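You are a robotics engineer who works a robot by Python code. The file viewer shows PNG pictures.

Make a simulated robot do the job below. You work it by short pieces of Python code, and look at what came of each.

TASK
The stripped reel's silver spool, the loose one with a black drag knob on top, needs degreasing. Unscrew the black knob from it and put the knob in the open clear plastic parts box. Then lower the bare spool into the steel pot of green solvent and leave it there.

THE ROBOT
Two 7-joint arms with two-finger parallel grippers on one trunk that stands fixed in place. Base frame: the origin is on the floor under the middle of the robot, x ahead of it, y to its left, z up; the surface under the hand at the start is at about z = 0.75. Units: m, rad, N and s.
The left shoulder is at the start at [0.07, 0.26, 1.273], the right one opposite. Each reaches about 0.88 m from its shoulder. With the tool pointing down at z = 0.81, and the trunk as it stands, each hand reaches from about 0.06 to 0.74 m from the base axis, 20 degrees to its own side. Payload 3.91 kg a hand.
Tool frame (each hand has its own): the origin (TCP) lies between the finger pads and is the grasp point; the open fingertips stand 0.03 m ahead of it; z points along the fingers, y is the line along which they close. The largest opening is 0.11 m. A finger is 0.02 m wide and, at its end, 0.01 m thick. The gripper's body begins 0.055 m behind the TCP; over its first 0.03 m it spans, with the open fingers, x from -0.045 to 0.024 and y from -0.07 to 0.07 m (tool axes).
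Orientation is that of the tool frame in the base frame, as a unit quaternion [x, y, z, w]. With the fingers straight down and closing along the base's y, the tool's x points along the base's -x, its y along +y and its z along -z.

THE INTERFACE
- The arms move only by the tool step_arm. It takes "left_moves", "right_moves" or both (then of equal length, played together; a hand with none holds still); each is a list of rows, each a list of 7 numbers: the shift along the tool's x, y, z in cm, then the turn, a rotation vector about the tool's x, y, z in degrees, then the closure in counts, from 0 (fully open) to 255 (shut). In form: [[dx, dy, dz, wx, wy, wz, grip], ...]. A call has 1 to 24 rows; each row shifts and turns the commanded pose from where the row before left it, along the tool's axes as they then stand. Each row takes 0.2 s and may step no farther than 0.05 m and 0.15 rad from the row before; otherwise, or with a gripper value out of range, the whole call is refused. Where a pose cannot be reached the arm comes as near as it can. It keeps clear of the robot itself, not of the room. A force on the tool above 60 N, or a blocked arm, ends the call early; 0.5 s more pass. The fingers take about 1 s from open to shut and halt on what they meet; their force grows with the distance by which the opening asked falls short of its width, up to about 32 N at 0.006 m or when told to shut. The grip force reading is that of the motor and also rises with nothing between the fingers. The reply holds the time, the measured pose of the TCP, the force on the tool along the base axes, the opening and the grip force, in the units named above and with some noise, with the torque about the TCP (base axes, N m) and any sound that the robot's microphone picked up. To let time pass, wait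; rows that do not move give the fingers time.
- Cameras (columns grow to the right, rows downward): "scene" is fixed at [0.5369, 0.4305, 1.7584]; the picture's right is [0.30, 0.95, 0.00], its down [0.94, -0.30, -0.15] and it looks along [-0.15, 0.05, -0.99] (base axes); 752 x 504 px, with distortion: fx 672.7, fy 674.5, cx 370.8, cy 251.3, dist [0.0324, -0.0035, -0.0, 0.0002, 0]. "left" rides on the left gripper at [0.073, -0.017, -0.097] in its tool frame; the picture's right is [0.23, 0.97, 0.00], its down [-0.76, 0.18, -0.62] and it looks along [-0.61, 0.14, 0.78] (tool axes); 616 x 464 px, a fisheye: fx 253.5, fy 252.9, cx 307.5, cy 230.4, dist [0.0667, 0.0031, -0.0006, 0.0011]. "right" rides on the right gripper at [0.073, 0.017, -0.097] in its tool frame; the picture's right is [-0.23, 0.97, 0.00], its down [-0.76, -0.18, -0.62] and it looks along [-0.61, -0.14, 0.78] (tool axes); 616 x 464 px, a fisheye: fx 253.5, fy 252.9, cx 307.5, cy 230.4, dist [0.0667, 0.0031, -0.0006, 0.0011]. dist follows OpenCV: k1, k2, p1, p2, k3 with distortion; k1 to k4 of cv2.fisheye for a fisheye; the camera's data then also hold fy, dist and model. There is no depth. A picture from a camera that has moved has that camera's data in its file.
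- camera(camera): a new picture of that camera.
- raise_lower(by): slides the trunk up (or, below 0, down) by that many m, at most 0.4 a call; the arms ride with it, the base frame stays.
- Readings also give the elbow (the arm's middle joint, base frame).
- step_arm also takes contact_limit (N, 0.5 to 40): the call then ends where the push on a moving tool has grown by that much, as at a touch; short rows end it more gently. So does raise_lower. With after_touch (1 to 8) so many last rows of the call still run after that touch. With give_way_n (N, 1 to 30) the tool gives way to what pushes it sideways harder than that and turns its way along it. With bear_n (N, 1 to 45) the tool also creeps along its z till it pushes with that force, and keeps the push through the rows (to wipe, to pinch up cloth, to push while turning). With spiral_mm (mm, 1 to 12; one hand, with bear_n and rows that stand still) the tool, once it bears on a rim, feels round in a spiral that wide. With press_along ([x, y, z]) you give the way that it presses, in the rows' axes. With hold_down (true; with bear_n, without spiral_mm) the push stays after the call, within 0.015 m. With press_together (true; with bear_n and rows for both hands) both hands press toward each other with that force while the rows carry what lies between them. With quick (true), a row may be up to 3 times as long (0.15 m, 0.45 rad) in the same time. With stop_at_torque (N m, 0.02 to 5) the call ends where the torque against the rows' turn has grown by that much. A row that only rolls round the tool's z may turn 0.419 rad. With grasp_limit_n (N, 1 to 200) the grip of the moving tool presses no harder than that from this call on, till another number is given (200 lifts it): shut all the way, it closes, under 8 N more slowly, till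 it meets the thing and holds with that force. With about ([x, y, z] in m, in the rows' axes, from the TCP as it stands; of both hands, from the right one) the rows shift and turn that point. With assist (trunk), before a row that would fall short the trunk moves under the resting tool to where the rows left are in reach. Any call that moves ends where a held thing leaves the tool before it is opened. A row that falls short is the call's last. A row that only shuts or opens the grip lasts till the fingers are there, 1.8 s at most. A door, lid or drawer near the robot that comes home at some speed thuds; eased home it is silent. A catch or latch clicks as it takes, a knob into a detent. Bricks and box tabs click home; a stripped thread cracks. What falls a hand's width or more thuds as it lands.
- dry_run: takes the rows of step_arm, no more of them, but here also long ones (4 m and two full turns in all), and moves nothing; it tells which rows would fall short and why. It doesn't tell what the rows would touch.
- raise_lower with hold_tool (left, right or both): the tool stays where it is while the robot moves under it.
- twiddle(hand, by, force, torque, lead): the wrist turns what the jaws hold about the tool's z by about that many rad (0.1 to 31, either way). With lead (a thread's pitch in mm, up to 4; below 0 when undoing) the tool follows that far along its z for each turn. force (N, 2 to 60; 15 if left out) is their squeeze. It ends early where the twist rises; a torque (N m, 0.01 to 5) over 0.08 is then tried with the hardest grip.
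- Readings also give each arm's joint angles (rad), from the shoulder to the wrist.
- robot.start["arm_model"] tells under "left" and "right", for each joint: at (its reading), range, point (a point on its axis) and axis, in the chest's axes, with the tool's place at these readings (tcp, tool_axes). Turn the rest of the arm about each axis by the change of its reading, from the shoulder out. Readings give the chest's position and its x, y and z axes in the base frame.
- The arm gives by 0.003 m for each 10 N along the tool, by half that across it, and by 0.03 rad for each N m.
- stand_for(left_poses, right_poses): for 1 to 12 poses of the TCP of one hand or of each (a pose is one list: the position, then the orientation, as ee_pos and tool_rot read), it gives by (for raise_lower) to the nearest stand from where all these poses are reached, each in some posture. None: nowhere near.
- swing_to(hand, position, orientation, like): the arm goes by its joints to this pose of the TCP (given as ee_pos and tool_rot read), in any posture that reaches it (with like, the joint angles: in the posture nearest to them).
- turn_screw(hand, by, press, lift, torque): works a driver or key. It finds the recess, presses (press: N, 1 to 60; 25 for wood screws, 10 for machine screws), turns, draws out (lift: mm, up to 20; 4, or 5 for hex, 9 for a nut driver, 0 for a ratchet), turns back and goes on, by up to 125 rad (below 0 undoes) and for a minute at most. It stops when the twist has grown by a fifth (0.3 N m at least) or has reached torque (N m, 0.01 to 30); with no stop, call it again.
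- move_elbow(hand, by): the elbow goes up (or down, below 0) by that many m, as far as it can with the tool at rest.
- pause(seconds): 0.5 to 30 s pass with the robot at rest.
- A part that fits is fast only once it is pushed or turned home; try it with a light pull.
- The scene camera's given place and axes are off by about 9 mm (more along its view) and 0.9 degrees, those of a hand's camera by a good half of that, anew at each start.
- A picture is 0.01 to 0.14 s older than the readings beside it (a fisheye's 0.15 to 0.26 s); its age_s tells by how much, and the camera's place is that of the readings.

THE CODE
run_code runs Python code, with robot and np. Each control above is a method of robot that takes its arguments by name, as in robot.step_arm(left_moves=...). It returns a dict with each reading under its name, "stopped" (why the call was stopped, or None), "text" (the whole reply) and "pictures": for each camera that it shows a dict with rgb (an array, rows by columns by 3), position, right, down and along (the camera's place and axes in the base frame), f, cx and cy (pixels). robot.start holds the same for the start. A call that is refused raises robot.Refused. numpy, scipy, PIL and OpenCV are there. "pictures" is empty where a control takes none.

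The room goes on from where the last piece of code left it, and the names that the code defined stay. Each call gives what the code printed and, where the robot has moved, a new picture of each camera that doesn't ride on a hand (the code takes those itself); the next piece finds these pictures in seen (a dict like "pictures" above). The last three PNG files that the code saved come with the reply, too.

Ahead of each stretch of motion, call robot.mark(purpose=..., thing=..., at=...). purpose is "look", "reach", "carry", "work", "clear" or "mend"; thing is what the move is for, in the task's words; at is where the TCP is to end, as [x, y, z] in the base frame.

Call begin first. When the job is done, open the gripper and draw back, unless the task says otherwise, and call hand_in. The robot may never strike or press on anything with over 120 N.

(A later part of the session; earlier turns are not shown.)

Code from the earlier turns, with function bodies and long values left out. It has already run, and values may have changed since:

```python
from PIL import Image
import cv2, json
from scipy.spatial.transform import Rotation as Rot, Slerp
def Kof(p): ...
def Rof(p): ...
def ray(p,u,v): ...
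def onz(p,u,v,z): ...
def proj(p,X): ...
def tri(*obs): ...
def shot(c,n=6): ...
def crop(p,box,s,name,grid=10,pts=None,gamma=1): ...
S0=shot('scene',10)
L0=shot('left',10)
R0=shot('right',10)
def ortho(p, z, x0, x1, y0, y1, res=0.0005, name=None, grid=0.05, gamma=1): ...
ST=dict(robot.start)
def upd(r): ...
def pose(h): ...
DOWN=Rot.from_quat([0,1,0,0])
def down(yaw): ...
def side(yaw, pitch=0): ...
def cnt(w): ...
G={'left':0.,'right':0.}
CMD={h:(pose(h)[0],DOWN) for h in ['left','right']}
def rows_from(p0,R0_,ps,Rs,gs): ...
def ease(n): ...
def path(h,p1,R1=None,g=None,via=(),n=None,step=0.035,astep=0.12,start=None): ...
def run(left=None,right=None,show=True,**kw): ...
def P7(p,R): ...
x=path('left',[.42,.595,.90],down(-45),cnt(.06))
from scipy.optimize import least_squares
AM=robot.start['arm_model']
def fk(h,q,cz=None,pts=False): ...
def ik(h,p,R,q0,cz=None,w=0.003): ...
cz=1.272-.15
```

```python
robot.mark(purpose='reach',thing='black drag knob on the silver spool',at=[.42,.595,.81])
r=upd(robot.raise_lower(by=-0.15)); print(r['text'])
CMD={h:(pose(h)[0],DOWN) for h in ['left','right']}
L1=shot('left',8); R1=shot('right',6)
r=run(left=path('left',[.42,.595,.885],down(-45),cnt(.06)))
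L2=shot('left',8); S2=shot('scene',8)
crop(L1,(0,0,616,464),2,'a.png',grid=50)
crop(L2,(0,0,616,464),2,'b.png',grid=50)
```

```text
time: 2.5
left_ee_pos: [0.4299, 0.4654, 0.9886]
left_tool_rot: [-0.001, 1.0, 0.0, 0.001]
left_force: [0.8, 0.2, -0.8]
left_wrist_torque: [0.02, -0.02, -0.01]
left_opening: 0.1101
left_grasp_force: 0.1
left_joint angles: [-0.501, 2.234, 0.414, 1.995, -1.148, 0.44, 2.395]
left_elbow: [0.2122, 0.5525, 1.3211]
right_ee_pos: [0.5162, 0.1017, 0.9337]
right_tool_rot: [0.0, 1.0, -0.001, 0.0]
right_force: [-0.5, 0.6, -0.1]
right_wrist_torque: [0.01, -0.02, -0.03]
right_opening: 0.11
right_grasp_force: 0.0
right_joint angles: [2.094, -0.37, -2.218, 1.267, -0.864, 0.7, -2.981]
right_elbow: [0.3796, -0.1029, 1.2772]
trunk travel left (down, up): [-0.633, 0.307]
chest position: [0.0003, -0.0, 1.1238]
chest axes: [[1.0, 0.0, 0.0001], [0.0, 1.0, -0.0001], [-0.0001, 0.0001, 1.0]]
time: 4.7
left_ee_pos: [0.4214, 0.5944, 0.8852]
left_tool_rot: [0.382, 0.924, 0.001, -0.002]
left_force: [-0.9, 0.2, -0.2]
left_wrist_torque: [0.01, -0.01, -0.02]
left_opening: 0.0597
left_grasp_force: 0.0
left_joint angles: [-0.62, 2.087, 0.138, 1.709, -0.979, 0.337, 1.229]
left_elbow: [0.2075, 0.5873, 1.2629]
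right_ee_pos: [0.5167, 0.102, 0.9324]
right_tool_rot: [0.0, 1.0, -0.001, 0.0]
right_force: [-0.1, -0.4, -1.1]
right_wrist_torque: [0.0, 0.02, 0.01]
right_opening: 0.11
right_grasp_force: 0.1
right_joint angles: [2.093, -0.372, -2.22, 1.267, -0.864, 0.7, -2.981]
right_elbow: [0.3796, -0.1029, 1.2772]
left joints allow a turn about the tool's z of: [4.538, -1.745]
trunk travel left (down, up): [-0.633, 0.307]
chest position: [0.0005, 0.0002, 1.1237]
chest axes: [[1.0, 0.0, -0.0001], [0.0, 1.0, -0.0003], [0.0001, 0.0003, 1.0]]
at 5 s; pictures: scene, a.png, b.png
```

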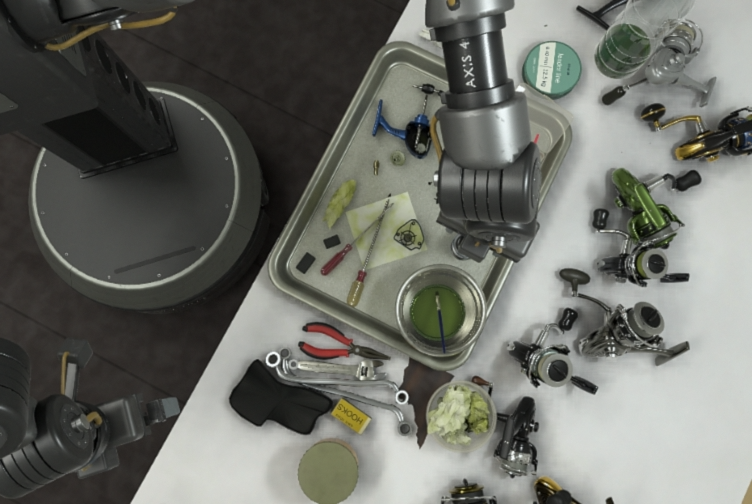

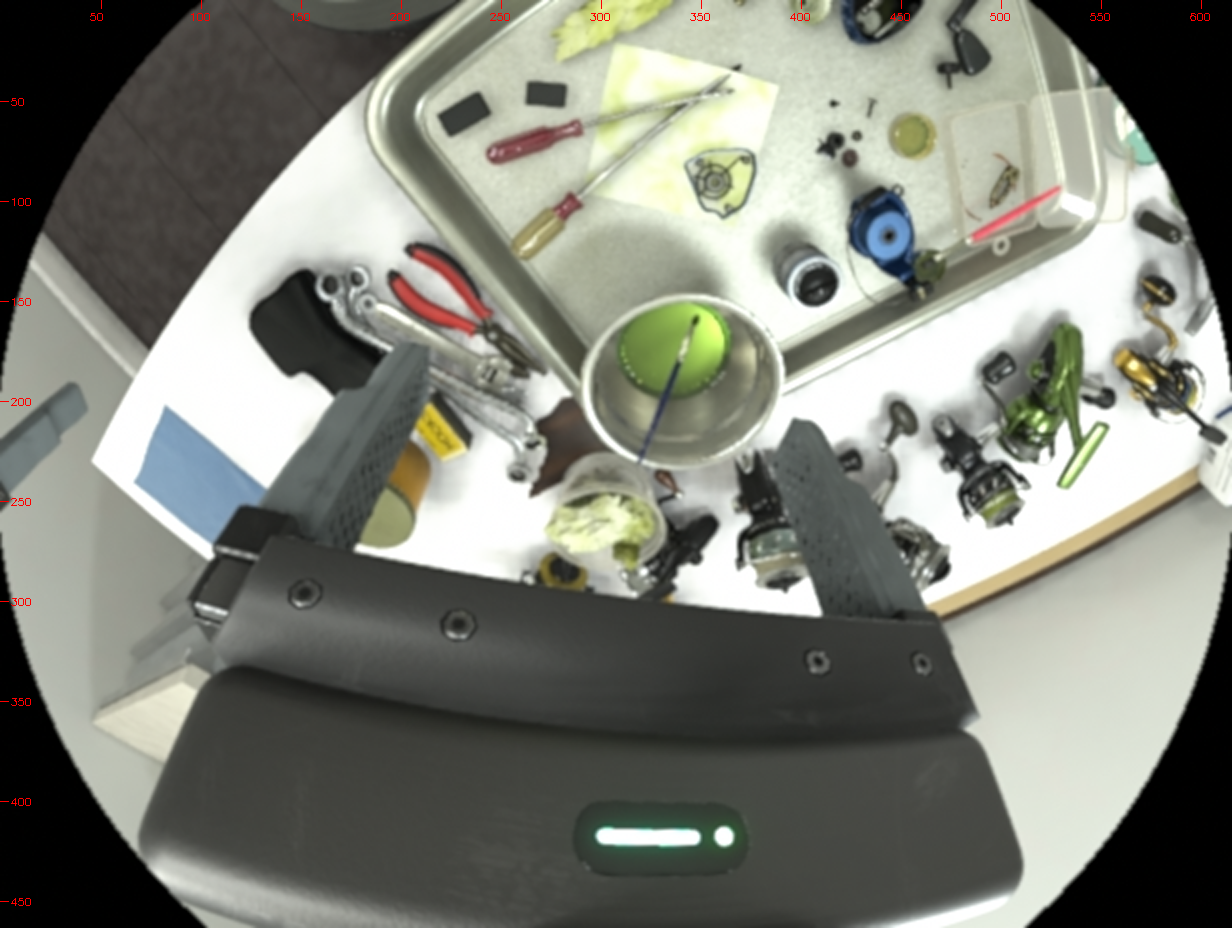

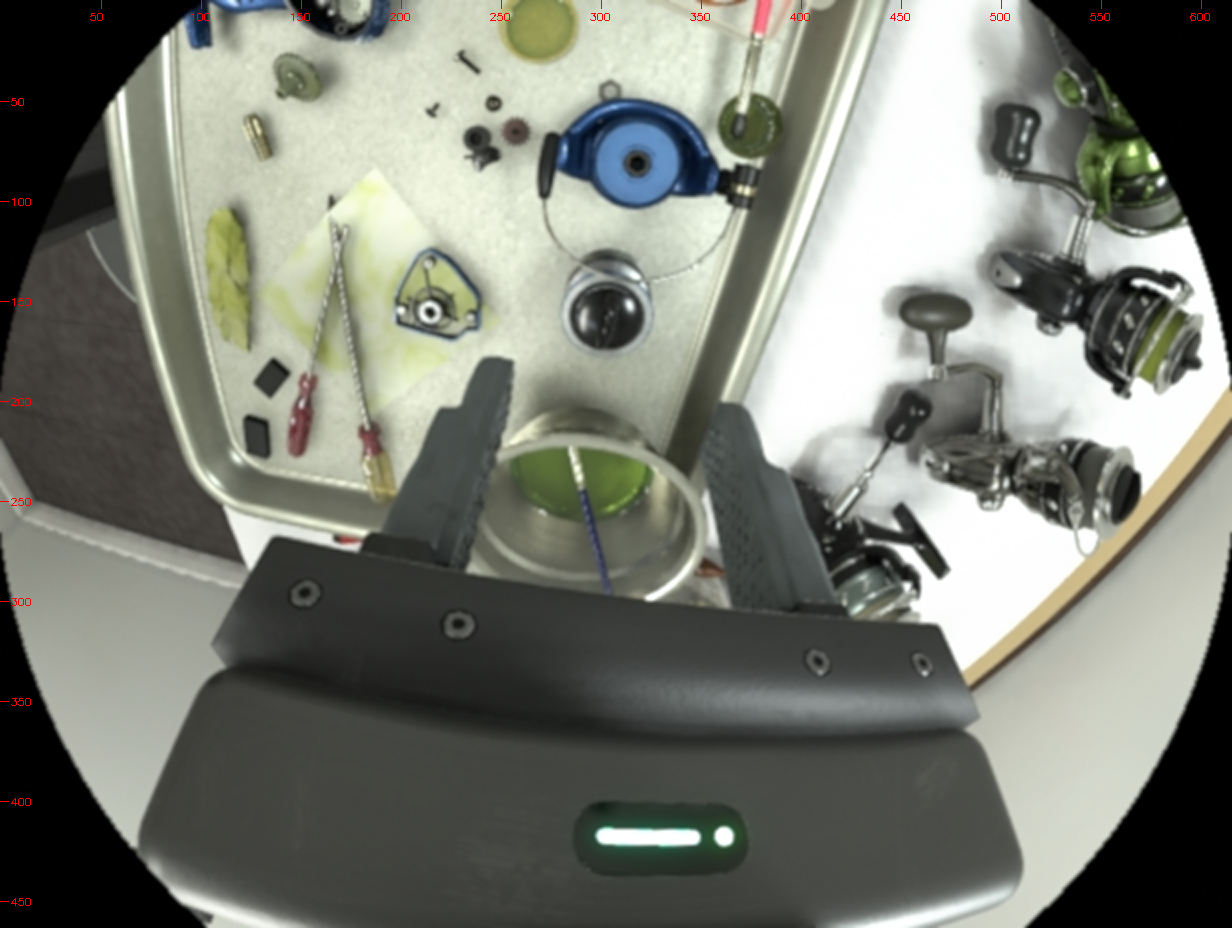

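```python
L2=shot('left',16); T2=pose('left')
crop(L2,(265,110,345,190),12,'a.png',gamma=.75)
crop(L1,(375,90,475,165),11,'b.png',gamma=.75)
crop(L1,(460,35,580,135),9,'c.png',gamma=1.4)
```

```text
at 5 s; pictures: a.png, b.png, c.png
```

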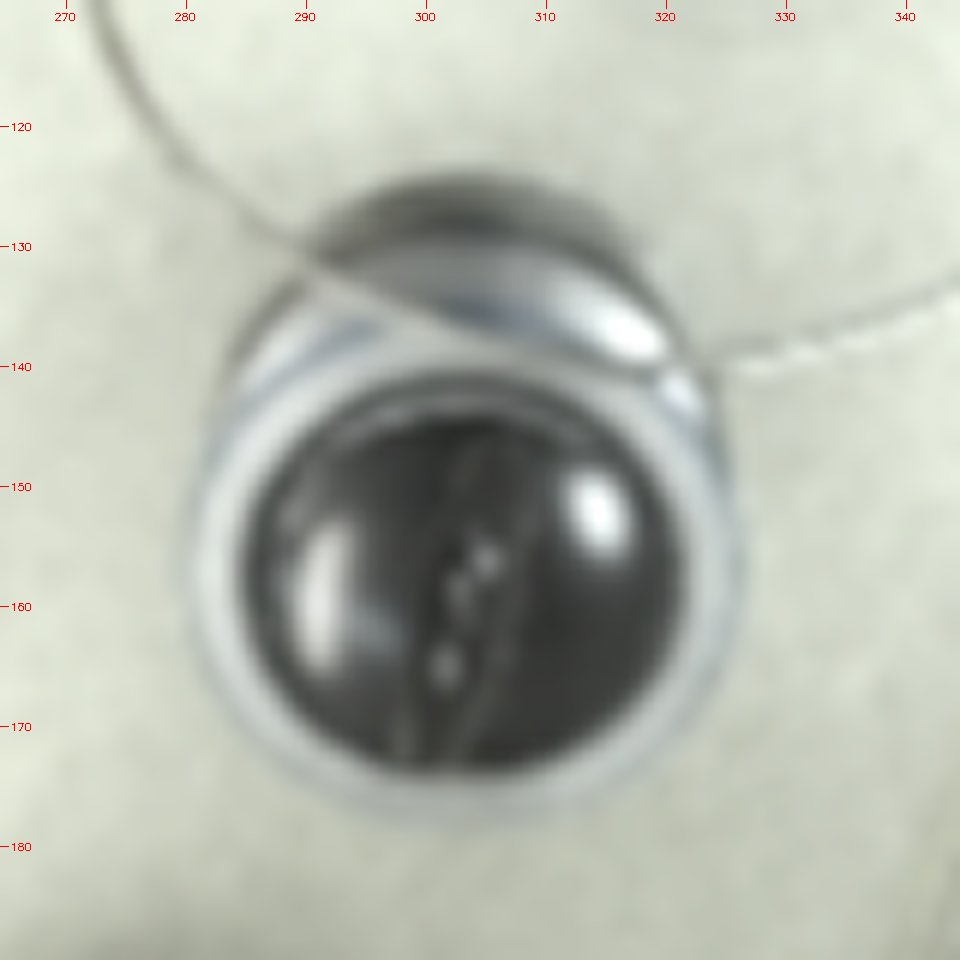

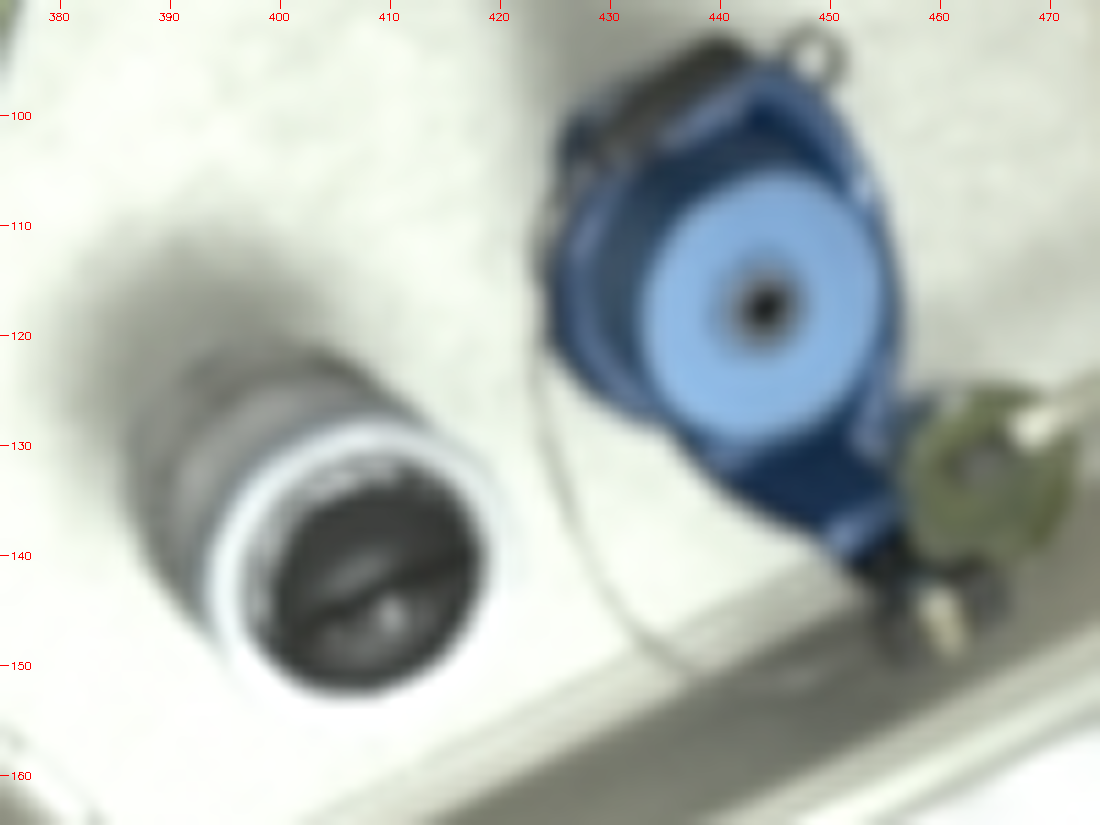

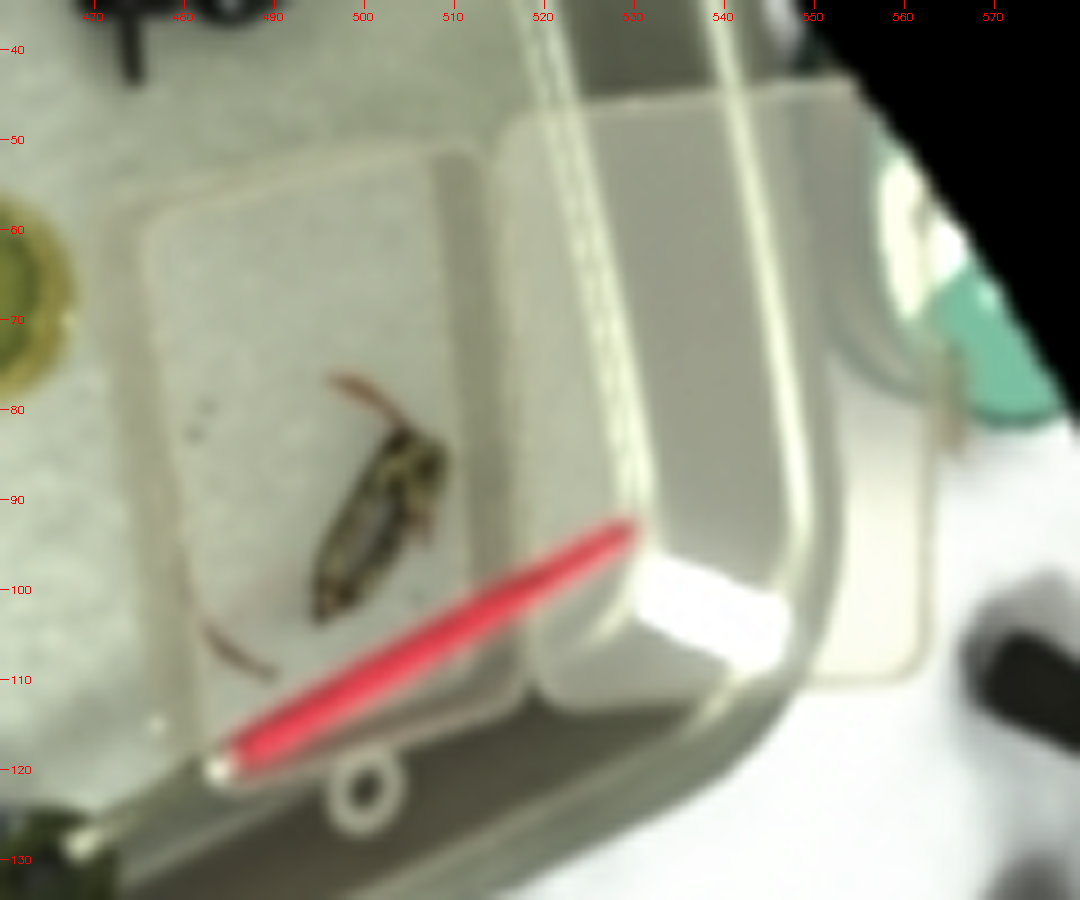

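```python
def patch(p,X,half,res):
    xs=X[0]+np.arange(half,-half-1,-1)*res; ys=X[1]+np.arange(half,-half-1,-1)*res
    A,B=np.meshgrid(xs,ys,indexing='ij')
    uv=proj(p,np.stack([A.ravel(),B.ravel(),np.full(A.size,X[2])],1)).astype(np.float32).reshape(A.shape+(2,))
    g=cv2.remap(p['rgb'],uv[...,0],uv[...,1],cv2.INTER_CUBIC).astype(np.float32)
    return cv2.GaussianBlur(g,(0,0),1.5)
def match(pa,pb,X,off=(0,0,0),half=20,sr=24,res=.0005):
    a=patch(pa,X,half,res); Xb=X+np.array(off); b=patch(pb,Xb,half+sr,res)
    m=cv2.matchTemplate(b,a,cv2.TM_CCOEFF_NORMED); i,j=np.unravel_index(m.argmax(),m.shape)
    if min(i,j)<1 or max(i,j)>2*sr-1: return None,0
    di=.5*(m[i-1,j]-m[i+1,j])/(m[i-1,j]-2*m[i,j]+m[i+1,j]); dj=.5*(m[i,j-1]-m[i,j+1])/(m[i,j-1]-2*m[i,j]+m[i,j+1])
    return proj(pb,Xb+[-(i+di-sr)*res,-(j+dj-sr)*res,0])[0],m[i,j]
feat2=[(305,45,.75),(318.5,81,.77),(269,13,.755),(234,30,.75),(246.5,51,.75),(216,55,.75),(257.5,65.5,.75),(238,70,.75),(148,39,.755),(128,68,.75),(215,156,.76),(215,131,.755),(236,158,.755),(135.5,188,.75),(128.5,218,.75),(153,193,.755),(185,218,.755),(165,101,.75),(375,62,.76),(452,208,.76),(467,156,.76)]
V={'L0':L0,'L1':L1,'L2':L2,'S0':S0,'S2':S2,'R0':R0,'R1':R1}
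OBS=[];X0=[]
for u,v,z in feat2:
    X=onz(L2,u,v,z); o={'L2':np.array([u,v])}
    for k in ['L0','L1','S0','S2']:
        uv,s=match(L2,V[k],X,(0,.02,0) if k[0]=='S' else (0,0,0))
        if s>.8: o[k]=uv
    if len(o)>2: OBS.append(o);X0.append(X)
    print(u,v,list(o),tri(*[(V[k],*o[k]) for k in o if k[0]=='L']) if 'L1' in o else '')
for x,y,z in [(.468,.331,.755),(.492,.317,.755),(.67,.443,.75),(.615,.355,.762),(.445,.413,.755),(.42,.432,.755),(.5,.245,.755),(.545,.197,.755),(.608,.29,.755),(.518,.372,.755)]:
    uv0=proj(L0,[x,y,.75])[0]; X=onz(L0,*uv0,z); o={'L0':uv0}
    for k in ['L1','S2','R0','R1']:
        uv,s=match(L0,V[k],X,(0,.02,0) if k[0]=='S' else (-.006,0,0) if k[0]=='R' else (0,0,0),half=26)
        if s>.85: o[k]=uv
    print(list(o))
    if len(o)>2: OBS.append(o);X0.append(X)
def cor(p,c):
    q=dict(p); R=Rof(p); q['position']=p['position']+R@c[:3]; R=R@Rot.from_rotvec(c[3:6]).as_matrix()
    q['right'],q['down'],q['along']=R.T; return q
def bundle():
    keys=list(V); nk=len(keys)
    def cams(x):
        C={'L':x[:6],'R':x[6:12],'S':x[12:18]}
        return {k:cor(V[k],C[k[0]]+(x[18+6*i:24+6*i] if k[0]!='S' else 0)) for i,k in enumerate(keys)}
    def f(x):
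        W=cams(x); Xs=x[18+6*nk:].reshape(-1,3); r=[]
        for k in keys:
            idx=[i for i,o in enumerate(OBS) if k in o]
            if idx:
                e=((proj(W[k],Xs[idx])-np.array([OBS[i][k] for i in idx]))/.3).ravel()
                r.append(np.sign(e)*np.sqrt(2*(np.sqrt(1+e*e)-1)))
        sg=np.r_[[.003]*3,[.005]*3,[.003]*3,[.005]*3,[.005,.005,.009],[.009]*3,([.0004]*3+[.0015]*3)*nk]
        return np.concatenate(r+[x[:18+6*nk]/sg])
    s=least_squares(f,np.r_[np.zeros(18+6*nk),np.ravel(X0)],x_scale=.001)
    return s,cams(s.x),s.x[18+6*nk:].reshape(-1,3)
s,W,Xs=bundle(); print(s.cost,s.x[:18].reshape(3,6)); print(Xs)
print(np.sqrt(np.diag(np.linalg.inv(s.jac.T@s.jac)))[:18])
```

```text
305 45 ['L2', 'L0', 'L1', 'S0'] (array([0.3486, 0.6375, 0.7556]), [0.00040256348209631685, 0.0008396291310524106, 0.0005119911839316982])
318.5 81 ['L2', 'L0', 'L1', 'S0'] (array([0.3775, 0.6315, 0.7766]), [0.00035647795164071443, 0.0010042510818182406, 0.0006560878071983964])
269 13 ['L2'] 
234 30 ['L2', 'L0', 'L1'] (array([0.3054, 0.5976, 0.7535]), [0.0004944243337653317, 0.0011613240757618372, 0.0008089368186457139])
246.5 51 ['L2', 'L0', 'L1'] (array([0.3257, 0.5957, 0.7534]), [0.0005198588939464143, 0.0011963674646869717, 0.0007710740135092112])
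216 55 ['L2', 'L0', 'L1'] (array([0.3128, 0.5732, 0.7534]), [0.00029036346640138266, 0.0010770191559330172, 0.0008406241985047884])
257.5 65.5 ['L2', 'L0', 'L1'] (array([0.3415, 0.5962, 0.7538]), [9.38528510578138e-05, 0.0008795140999084306, 0.0008458339803355184])
238 70 ['L2', 'L0', 'L1'] (array([0.3347, 0.5807, 0.7542]), [0.00021882740158771124, 0.000862957643951921, 0.0006765532615205233])
148 39 ['L2', 'L0'] 
128 68 ['L2', 'L0'] 
215 156 ['L2'] 
215 131 ['L2', 'L0', 'L1', 'S2'] (array([0.3651, 0.5296, 0.7548]), [0.00010901489424502628, 0.001014630330836918, 0.0009309718861713109])
236 158 ['L2', 'L0', 'L1', 'S2'] (array([0.3983, 0.5287, 0.7547]), [0.0005143813728599489, 0.001097089803731504, 0.0013351671217749122])
135.5 188 ['L2', 'L0', 'L1', 'S2'] (array([0.355 , 0.4046, 0.7521]), [0.0006321522314407494, 0.000888476309456257, 0.0013063687607044253])
128.5 218 ['L2', 'L0', 'L1', 'S0', 'S2'] (array([0.3754, 0.3573, 0.7524]), [0.001178964393385684, 0.0008211887246280577, 0.0016970830695770232])
153 193 ['L2', 'L0', 'L1', 'S2'] (array([0.3732, 0.4223, 0.7557]), [0.0008291686675910157, 0.0007678719987142227, 0.001408888797128715])
185 218 ['L2'] 
165 101 ['L2', 'L0', 'L1', 'S2'] (array([0.3129, 0.5091, 0.7539]), [0.00025064283571080533, 0.0011464966219096625, 0.0009596115967042946])
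375 62 ['L2', 'L0', 'L1', 'S0'] (array([0.3865, 0.6768, 0.7718]), [8.791903195337785e-05, 0.00021612018849819403, 0.00014002484641153362])
452 208 ['L2'] 
467 156 ['L2'] 
['L0', 'L1', 'S2', 'R0', 'R1']
['L0', 'L1', 'S2', 'R0', 'R1']
['L0', 'L1', 'S2', 'R0', 'R1']
['L0', 'L1']
['L0', 'L1', 'S2']
['L0', 'L1', 'S2']
['L0', 'L1', 'S2', 'R0', 'R1']
['L0', 'L1', 'S2', 'R0', 'R1']
['L0', 'S2', 'R0', 'R1']
['L0', 'L1', 'S2', 'R0', 'R1']
48.603441292550585 [[ 0.0008 -0.0023 -0.0052 -0.0027 -0.0027  0.0071]
 [ 0.007   0.0024  0.0054  0.0016 -0.0005 -0.0036]
 [-0.0056  0.0008 -0.0012 -0.0009 -0.0137  0.0024]]
[[0.3457 0.6411 0.7536]
 [0.3753 0.6349 0.7742]
 [0.3019 0.6006 0.7523]
 [0.3225 0.5986 0.7521]
 [0.3092 0.5757 0.7524]
 [0.3383 0.599  0.7523]
 [0.3313 0.5833 0.7529]
 [0.3617 0.5313 0.7541]
 [0.3953 0.5302 0.7538]
 [0.3506 0.4054 0.7525]
 [0.3708 0.3577 0.7527]
 [0.369  0.4229 0.7558]
 [0.3089 0.5109 0.7534]
 [0.3847 0.6814 0.7682]
 [0.4639 0.3308 0.751 ]
 [0.4871 0.3171 0.7517]
 [0.6713 0.4418 0.7472]
 [0.4414 0.4138 0.7512]
 [0.4148 0.434  0.7619]
 [0.4926 0.2477 0.7586]
 [0.5363 0.1995 0.7589]
 [0.6022 0.2923 0.76  ]
 [0.5146 0.3731 0.7523]]
[0.0014 0.0018 0.0019 0.0032 0.0029 0.0031 0.0018 0.002  0.002  0.0036
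 0.0035 0.0033 0.0041 0.0041 0.0031 0.0042 0.004  0.0033]
at 5 s; pictures: none, as the robot has not moved
```

```python
CAL={'left':s.x[:6].copy(),'right':s.x[6:12].copy(),'scene':s.x[12:18].copy()}
def fitcirc(obs,x0,zfix=None):
    def f(x):
        z=x[2] if zfix is None else zfix
        return [ (np.linalg.norm(onz(p,u,v,z)[:2]-x[:2])-x[3])/np.linalg.norm(p['position']-[x[0],x[1],z])*p['f'] for p,L in obs for u,v in L]+[0 if zfix is None else (x[2]-zfix)*1e3]
    s=least_squares(f,x0,x_scale=.001); return s.x,np.round(s.fun,1)
def circ(c,n=60):
    t=np.linspace(0,2*np.pi,n,endpoint=False); return np.stack([c[0]+c[3]*np.cos(t),c[1]+c[3]*np.sin(t),np.full(n,c[2])],1)
lip=fitcirc([(W['L2'],[(279.5,157),(326.7,157),(303,178.7),(303,137),(285.5,171),(320.5,171),(285,143.8)]),(W['L1'],[(393.3,142),(408,127.3),(399.5,131),(396,151)]),(W['S0'],[(479.5,244),(466,230.7),(453,244),(465,257)])],[.42,.6,.78,.02]);print('lip',lip)
kn=fitcirc([(W['L2'],[(284.3,157),(321.7,157),(303,140.5),(303,174)]),(W['L1'],[(397,143),(408,131),(418.8,140.5),(406,153)]),(W['S0'],[(455.5,244),(476.2,244),(466,233.5),(466,254)]),(W['L0'],[(370.3,114.5),(386,114),(378,106.8),(378,122.2)])],[.42,.6,.78,.015]);print('knob',kn)
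print('skirt foot',onz(W['L2'],303,124,.752),np.linalg.norm(onz(W['L2'],303,124,.752)[:2]-kn[0][:2]))
for z in (.76,.765,.77,.775): print(z,np.linalg.norm(onz(W['L2'],303,129,z)[:2]-kn[0][:2]))
# bail wire
for u,v in [(280,123),(303,137.5),(325,139.3),(344,133)]:
    pts=np.array([onz(W['L2'],u,v,z) for z in np.arange(.76,.82,.01)]); print((u,v),[ (round(q[2],2),tuple(w.round(1))) for q,w in zip(pts,proj(W['L1'],pts))])
ortho(W['L2'],kn[0][2],.385,.455,.555,.625,.00008,'a.png',grid=.01,gamma=.6)
ortho(W['L1'],kn[0][2],.385,.455,.555,.625,.00008,'b.png',grid=.01,gamma=.6)
p,R=T2
F=[p+R.apply([x,y,z]) for x in (-.01,0,.01) for y in (-.03,.03,-.04,.04) for z in (0.03,.02,.01,0)]
crop(W['L2'],(200,160,410,290),6,'c.png',pts=F,gamma=.7)
```

```text
lip (array([0.42  , 0.5926, 0.7879, 0.019 ]), array([ 0.3,  0.5, -0.1, -1. , -0.2, -0.3,  0. , -0. ,  0.6,  0.2, -0.4,
        0.5,  0.2, -0.1,  0.4,  0. ]))
knob (array([0.4196, 0.5928, 0.788 , 0.0149]), array([ 0.4,  0.5, -0.1, -0.1, -0.4, -0.1,  0. , -0. ,  0.2, -0. , -0.1,
        0.4, -0.2, -0.4, -0.2, -0.7,  0. ]))
skirt foot [0.4034 0.6027 0.752 ] 0.01897023761810711
0.76 0.016457296157595374
0.765 0.01786232575701028
0.77 0.019267675774653645
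0.775 0.02067328086544731
(280, 123) [(np.float64(0.76), (np.float64(405.3), np.float64(113.8))), (np.float64(0.77), (np.float64(409.8), np.float64(115.0))), (np.float64(0.78), (np.float64(414.6), np.float64(116.3))), (np.float64(0.79), (np.float64(419.6), np.float64(117.6))), (np.float64(0.8), (np.float64(424.9), np.float64(119.1))), (np.float64(0.81), (np.float64(430.5), np.float64(120.7)))]
(303, 137.5) [(np.float64(0.76), (np.float64(405.6), np.float64(131.3))), (np.float64(0.77), (np.float64(410.0), np.float64(132.1))), (np.float64(0.78), (np.float64(414.6), np.float64(133.0))), (np.float64(0.79), (np.float64(419.5), np.float64(133.9))), (np.float64(0.8), (np.float64(424.6), np.float64(135.0))), (np.float64(0.81), (np.float64(430.0), np.float64(136.1)))]
(325, 139.3) [(np.float64(0.76), (np.float64(412.4), np.float64(142.4))), (np.float64(0.77), (np.float64(416.5), np.float64(143.0))), (np.float64(0.78), (np.float64(420.9), np.float64(143.7))), (np.float64(0.79), (np.float64(425.4), np.float64(144.4))), (np.float64(0.8), (np.float64(430.3), np.float64(145.2))), (np.float64(0.81), (np.float64(435.3), np.float64(146.0)))]
(344, 133) [(np.float64(0.76), (np.float64(422.0), np.float64(148.1))), (np.float64(0.77), (np.float64(425.9), np.float64(148.6))), (np.float64(0.78), (np.float64(429.9), np.float64(149.2))), (np.float64(0.79), (np.float64(434.2), np.float64(149.8))), (np.float64(0.8), (np.float64(438.6), np.float64(150.5))), (np.float64(0.81), (np.float64(443.3), np.float64(151.2)))]
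at 5 s; pictures: a.png, b.png, c.png
```

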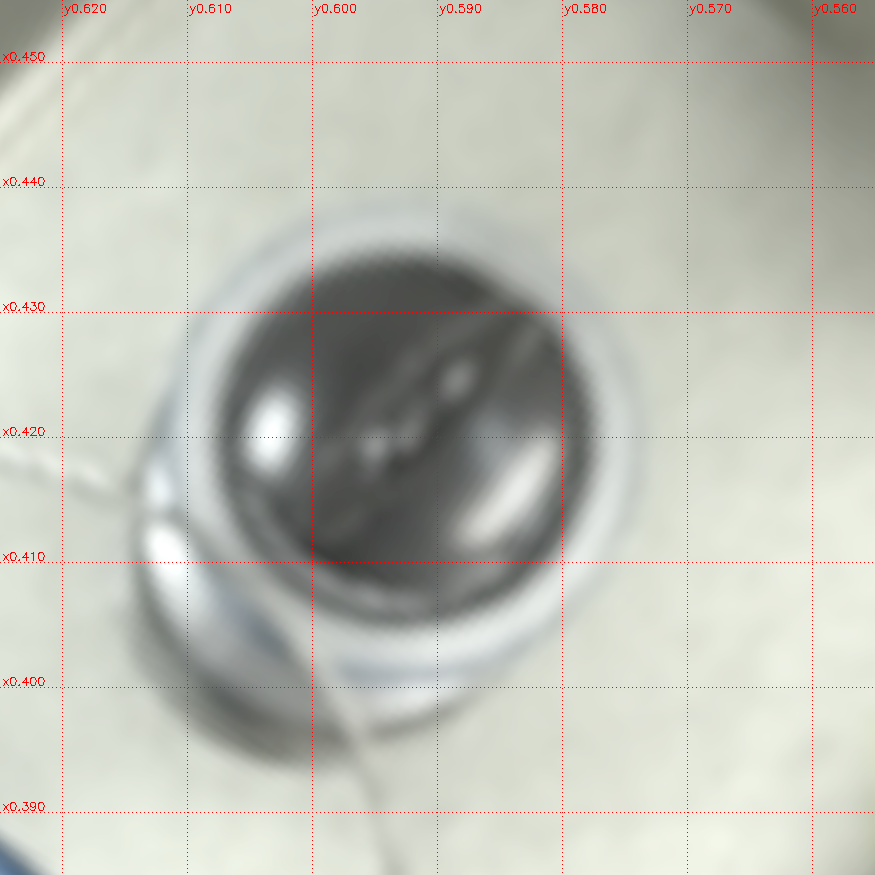

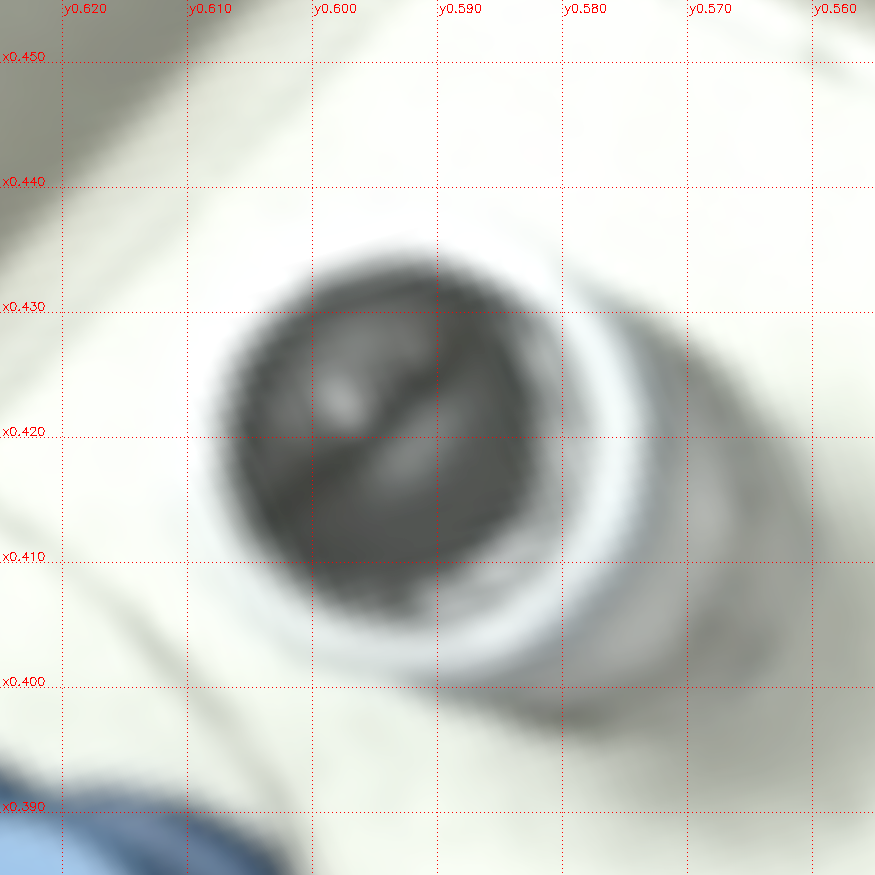

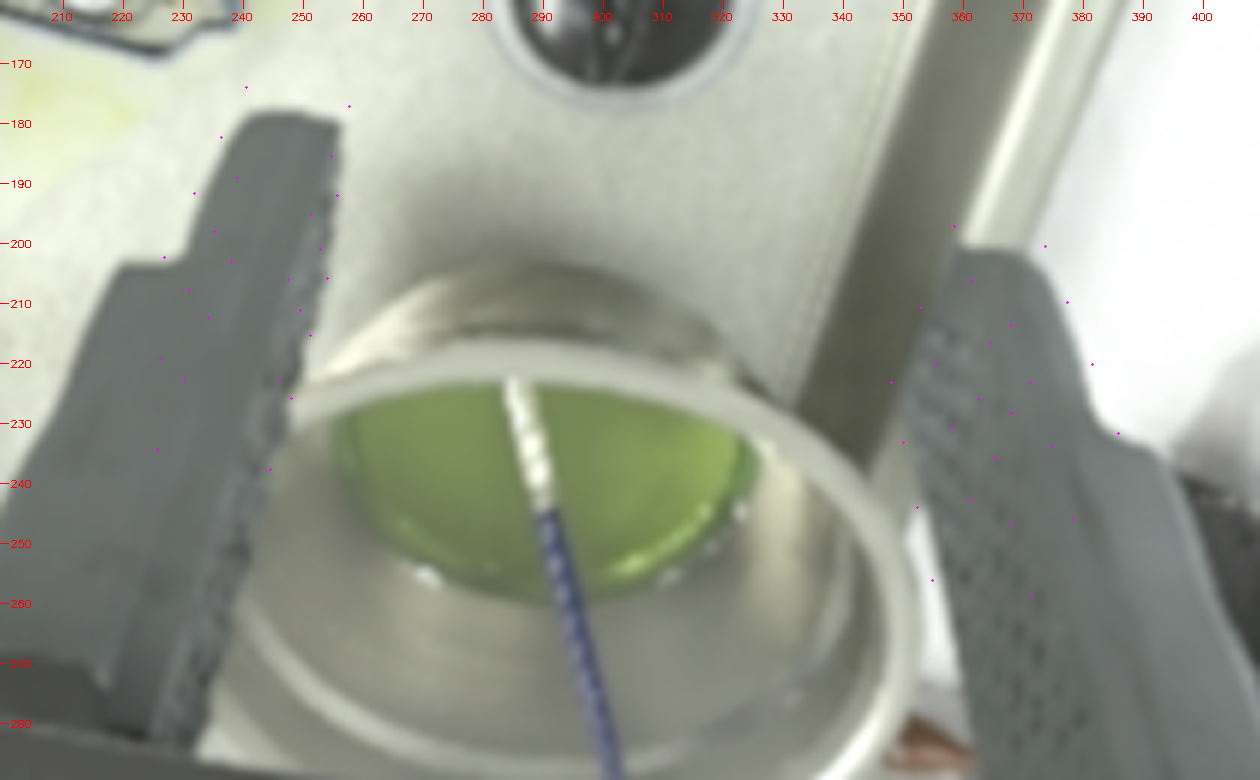

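```python
print('wire',[onz(W['L2'],u,v,.80) for u,v in [(280,123),(303,137.5),(314,139.5),(325,139.3),(344,133)]])
CMD['left']=pose('left')
r=run(left=path('left',[.4198,.5927,.832],down(-45),cnt(.035),n=5))
L3=shot('left',12);T3=pose('left'); W3=cor(L3,CAL['left'])
crop(W3,(235,130,375,260),8,'a.png',gamma=.7,pts=np.r_[circ(lip[0]),circ(kn[0])])
```

```text
wire [array([0.3835, 0.5964, 0.8   ]), array([0.4018, 0.6043, 0.8   ]), array([0.4075, 0.6104, 0.8   ]), array([0.4116, 0.6174, 0.8   ]), array([0.4146, 0.6319, 0.8   ])]
time: 6.0
left_ee_pos: [0.419, 0.5902, 0.8322]
left_tool_rot: [0.382, 0.924, 0.001, -0.001]
left_force: [-0.4, -0.2, -0.3]
left_wrist_torque: [-0.02, -0.02, 0.03]
left_opening: 0.0351
left_grasp_force: 0.0
left_joint angles: [-0.775, 2.063, 0.173, 1.7, -0.874, 0.26, 1.251]
left_elbow: [0.2191, 0.5917, 1.2338]
right_ee_pos: [0.5166, 0.1022, 0.9324]
right_tool_rot: [0.0, 1.0, -0.001, 0.0]
right_force: [0.6, 1.0, 0.3]
right_wrist_torque: [0.02, 0.02, -0.01]
right_opening: 0.11
right_grasp_force: 0.1
right_joint angles: [2.093, -0.372, -2.22, 1.267, -0.864, 0.698, -2.981]
right_elbow: [0.3796, -0.1029, 1.2772]
left joints allow a turn about the tool's z of: [4.538, -1.745]
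trunk travel left (down, up): [-0.633, 0.307]
chest position: [0.0004, 0.0004, 1.1237]
chest axes: [[1.0, 0.0, 0.0], [0.0, 1.0, -0.0004], [0.0, 0.0004, 1.0]]
at 6 s; pictures: scene, a.png
```

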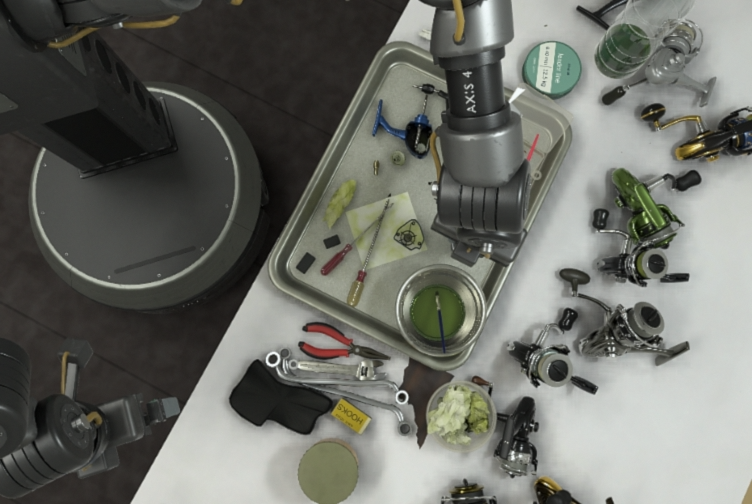

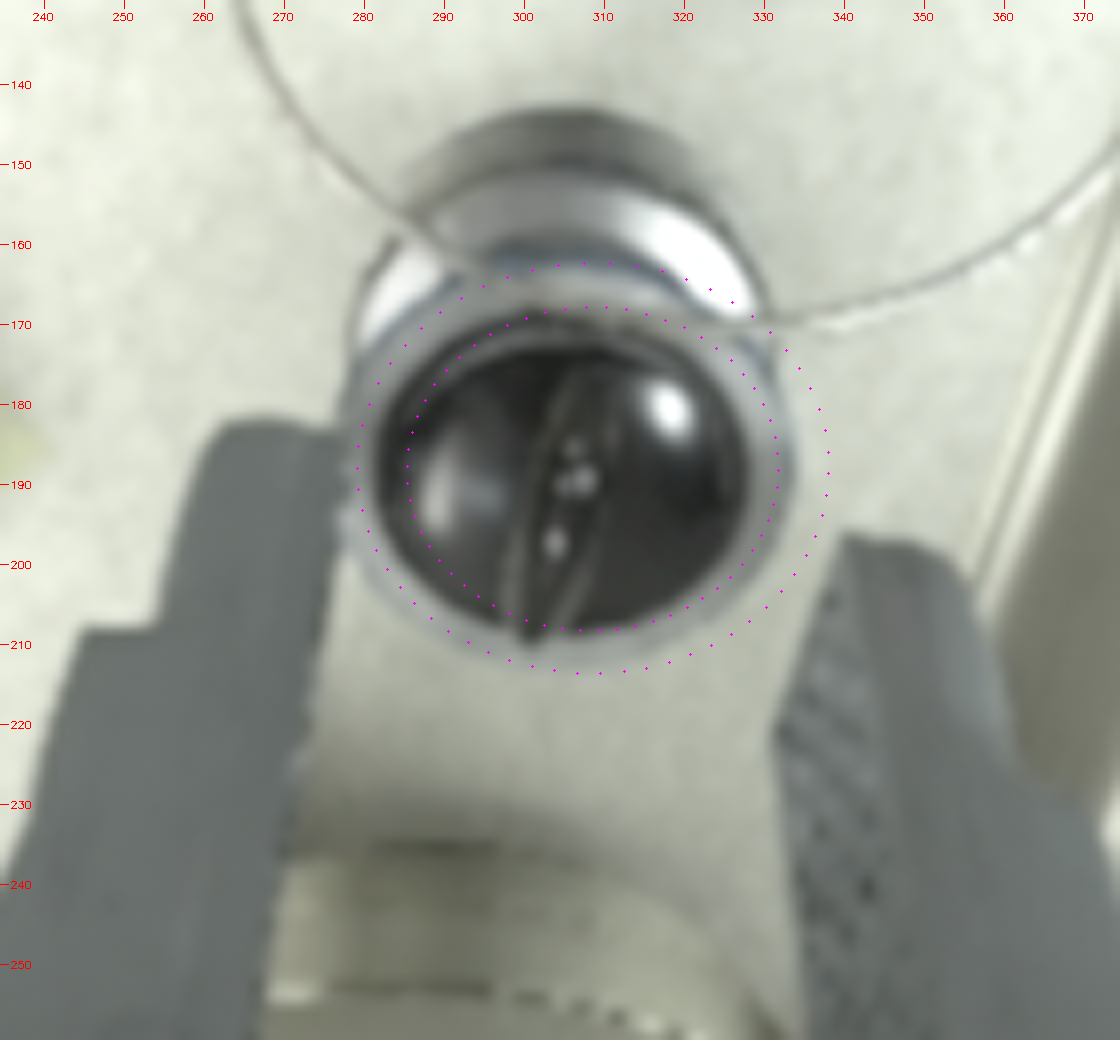

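```python
p,R=T3
k3=fitcirc([(W3,[(281.3,189),(328.3,189),(305,168.3),(308,209),(287,175.5),(322,203)])],[.42,.59,.788,.015],zfix=.788);print(k3, 'tool',R.inv().apply(k3[0][:3]-p))
# fingertip corners in the tool frame
for u,v in [(276.5,183.3),(339.5,196.3),(331,221)]:
    print(R.inv().apply(onz(W3,u,v,p[2]-.03)-p))
for u,v in [(256.5,179.3),(358.7,201)]:
    print(T2[1].inv().apply(onz(cor(L2,CAL['left']),u,v,T2[0][2]-.03)-T2[0]))
print(R.inv().apply(L3['position']-p),T2[1].inv().apply(L2['position']-T2[0]))
V['L3']=L3
for o,X in zip(OBS,Xs):
    if 'L2' in o:
        uv,sc=match(W['L2'],W3,onz(W['L2'],*o['L2'],X[2]))
        if sc>.85: o['L3']=uv; print(uv,uv-proj(W3,X)[0])
s,W,Xs=bundle(); print(s.cost,s.x[:18+6*len(V)].reshape(-1,6)); print(Xs[:13,2])
```

```text
(array([0.4188, 0.5905, 0.788 , 0.0152]), array([ 0. , -0.1,  0. , -0.1, -0. ,  0.1,  0. ])) tool [ 0.0003 -0.      0.0442]
[ 0.0088 -0.0184  0.03  ]
[0.0084 0.0193 0.03  ]
[-0.0103  0.0194  0.03  ]
[ 0.0088 -0.0307  0.03  ]
[0.0076 0.0308 0.03  ]
[ 0.0745 -0.0162 -0.096 ] [ 0.0736 -0.0169 -0.0955]
[306.3685  43.1628] [-4.6165  1.0899]
[324.3644  90.8975] [-5.0027  0.9776]
[215.3475  25.817 ] [-3.692   2.2294]
[231.6897  51.8179] [-3.6833  1.5433]
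[193.8263  58.2162] [-3.2117  1.8151]
[245.8709  69.8111] [-4.0421  0.709 ]
[221.5572  76.1514] [-3.4932  1.1361]
[196.946  152.2815] [-2.1996  1.1708]
[223.5136 183.8155] [-2.7154  0.4797]
[112.8079 214.9146] [-1.1992  0.5107]
[109.0618 246.7451] [-1.2692  1.1588]
[131.5412 221.5787] [-1.9237  0.5783]
[136.3093 116.6126] [-1.7155  1.5349]
[397.4399  66.1819] [-4.878  -0.1602]
62.60616875624792 [[ 0.0018 -0.0033 -0.0059 -0.0023 -0.005   0.0042]
 [ 0.0066  0.0021  0.0048  0.002  -0.0005 -0.0046]
 [-0.0057  0.0002 -0.0009 -0.0005 -0.0147  0.0021]
 [ 0.0002  0.0002 -0.0002 -0.0011  0.0004  0.0013]
 [-0.0002 -0.0004  0.0001  0.0013 -0.0016  0.001 ]
 [-0.0009  0.0001  0.0003 -0.0007  0.0003 -0.0039]
 [ 0.     -0.      0.      0.     -0.      0.    ]
 [-0.     -0.     -0.     -0.     -0.     -0.    ]
 [ 0.     -0.     -0.0001  0.0002  0.0004  0.0004]
 [ 0.0001  0.0001  0.0002 -0.     -0.0004 -0.0009]
 [ 0.0009  0.     -0.0004  0.0003  0.0005  0.0019]]
[0.7524 0.7733 0.7514 0.7511 0.7516 0.7512 0.7519 0.7534 0.7531 0.7524
 0.7537 0.756  0.7529]
at 6 s; pictures: none, as the robot has not moved
```

```python
CAL={'left':s.x[:6].copy(),'right':s.x[6:12].copy(),'scene':s.x[12:18].copy()}
def brief(r,hs=('left',)):
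    print('stopped:',r['stopped'])
    for l in r['text'].split('\n'):
        if any(l.startswith(x) for x in ('chest','trunk')) or 'elbow:' in l: continue
        if (l.startswith('left') and 'left' not in hs) or (l.startswith('right') and 'right' not in hs): continue
        print(l)
robot.mark(purpose='reach',thing='black drag knob on the silver spool',at=[.419,.591,.818])
g=round(cnt(.032)); G['left']=g
rows=[[0,0,.3,0,0,0,g],[0,0,.3,0,0,0,g],[0,0,.25,0,0,0,g],[0,0,.15,0,0,0,g]]+[[0,0,.08,0,0,0,g]]*10
r=upd(robot.step_arm(left_moves=rows,contact_limit=2.5)); brief(r)
L4=shot('left',12);T4=pose('left'); W4=cor(L4,CAL['left'])
crop(W4,(235,130,375,260),8,'a.png',gamma=.7)
```

```text
stopped: stopped in row 8 (left hand): the force on the tool changed by as much as was asked; the commanded pose now lies on the row's line, as far along as the tool got
time: 8.1
left_ee_pos: [0.4204, 0.5931, 0.8206]
left_tool_rot: [0.382, 0.924, -0.003, 0.001]
left_force: [-0.4, 0.9, 1.3]
left_wrist_torque: [0.01, 0.02, -0.01]
left_opening: 0.0318
left_grasp_force: 0.1
left_joint angles: [-0.817, 2.061, 0.183, 1.681, -0.848, 0.262, 1.246]
left joints allow a turn about the tool's z of: [4.538, -1.745]
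stopped in row 8 (left hand): the force on the tool changed by as much as was asked; the commanded pose now lies on the row's line, as far along as the tool got
at 8 s; pictures: scene, a.png
```

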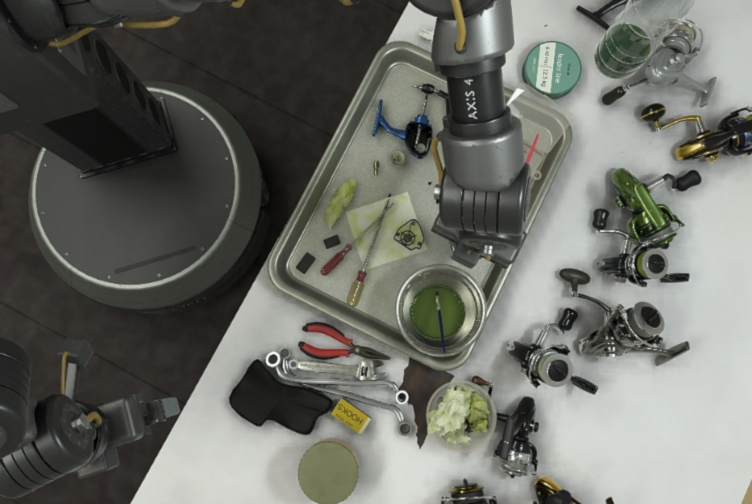

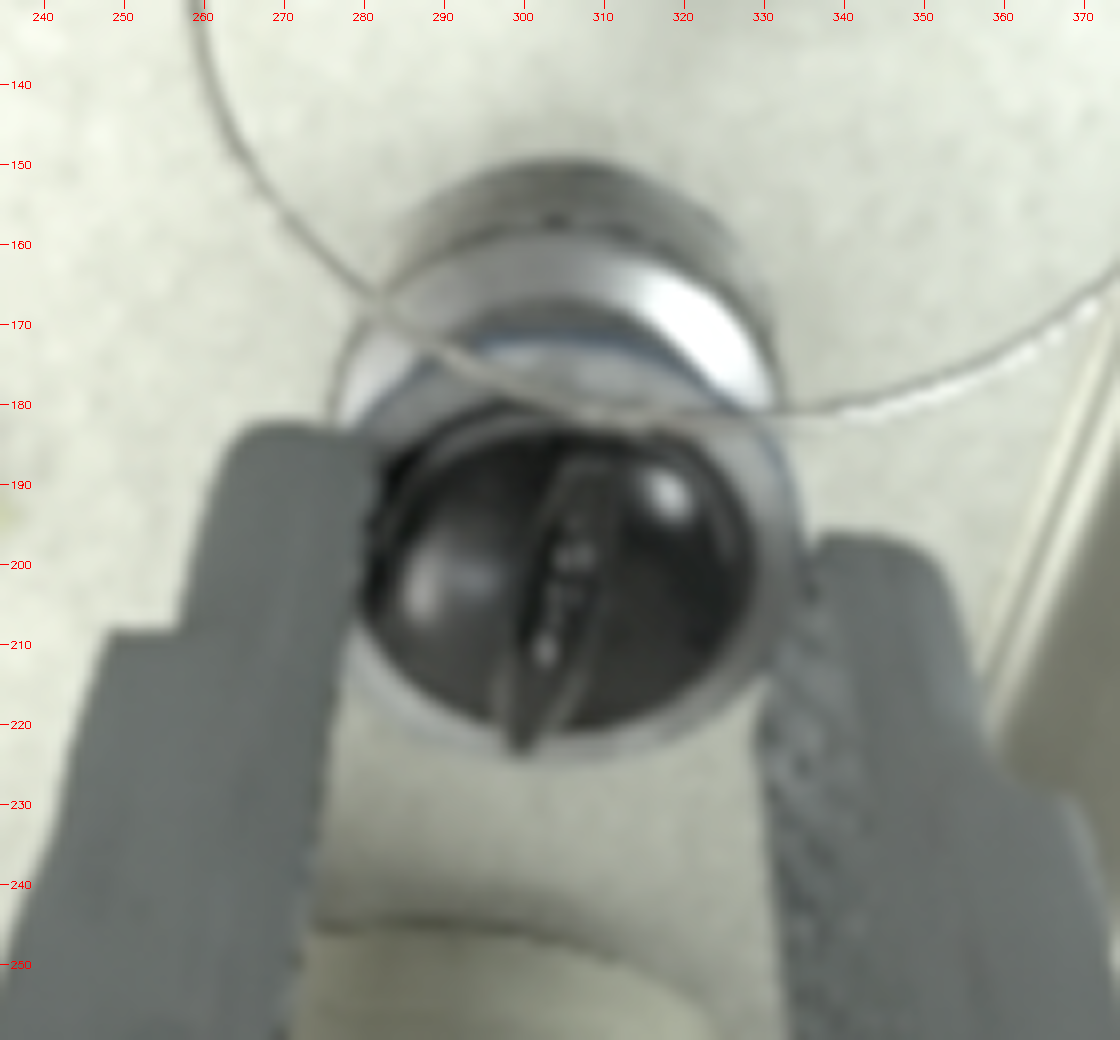

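```python
L4=shot('left',30); W4=cor(L4,CAL['left'])
crop(W4,(265,160,345,235),14,'a.png',gamma=.5)
crop(W4,(0,0,616,464),2,'b.png',grid=50)
crop(L2,(510,125,616,280),8,'c.png',gamma=.6)
```

```text
at 8 s; pictures: a.png, b.png, c.png
```

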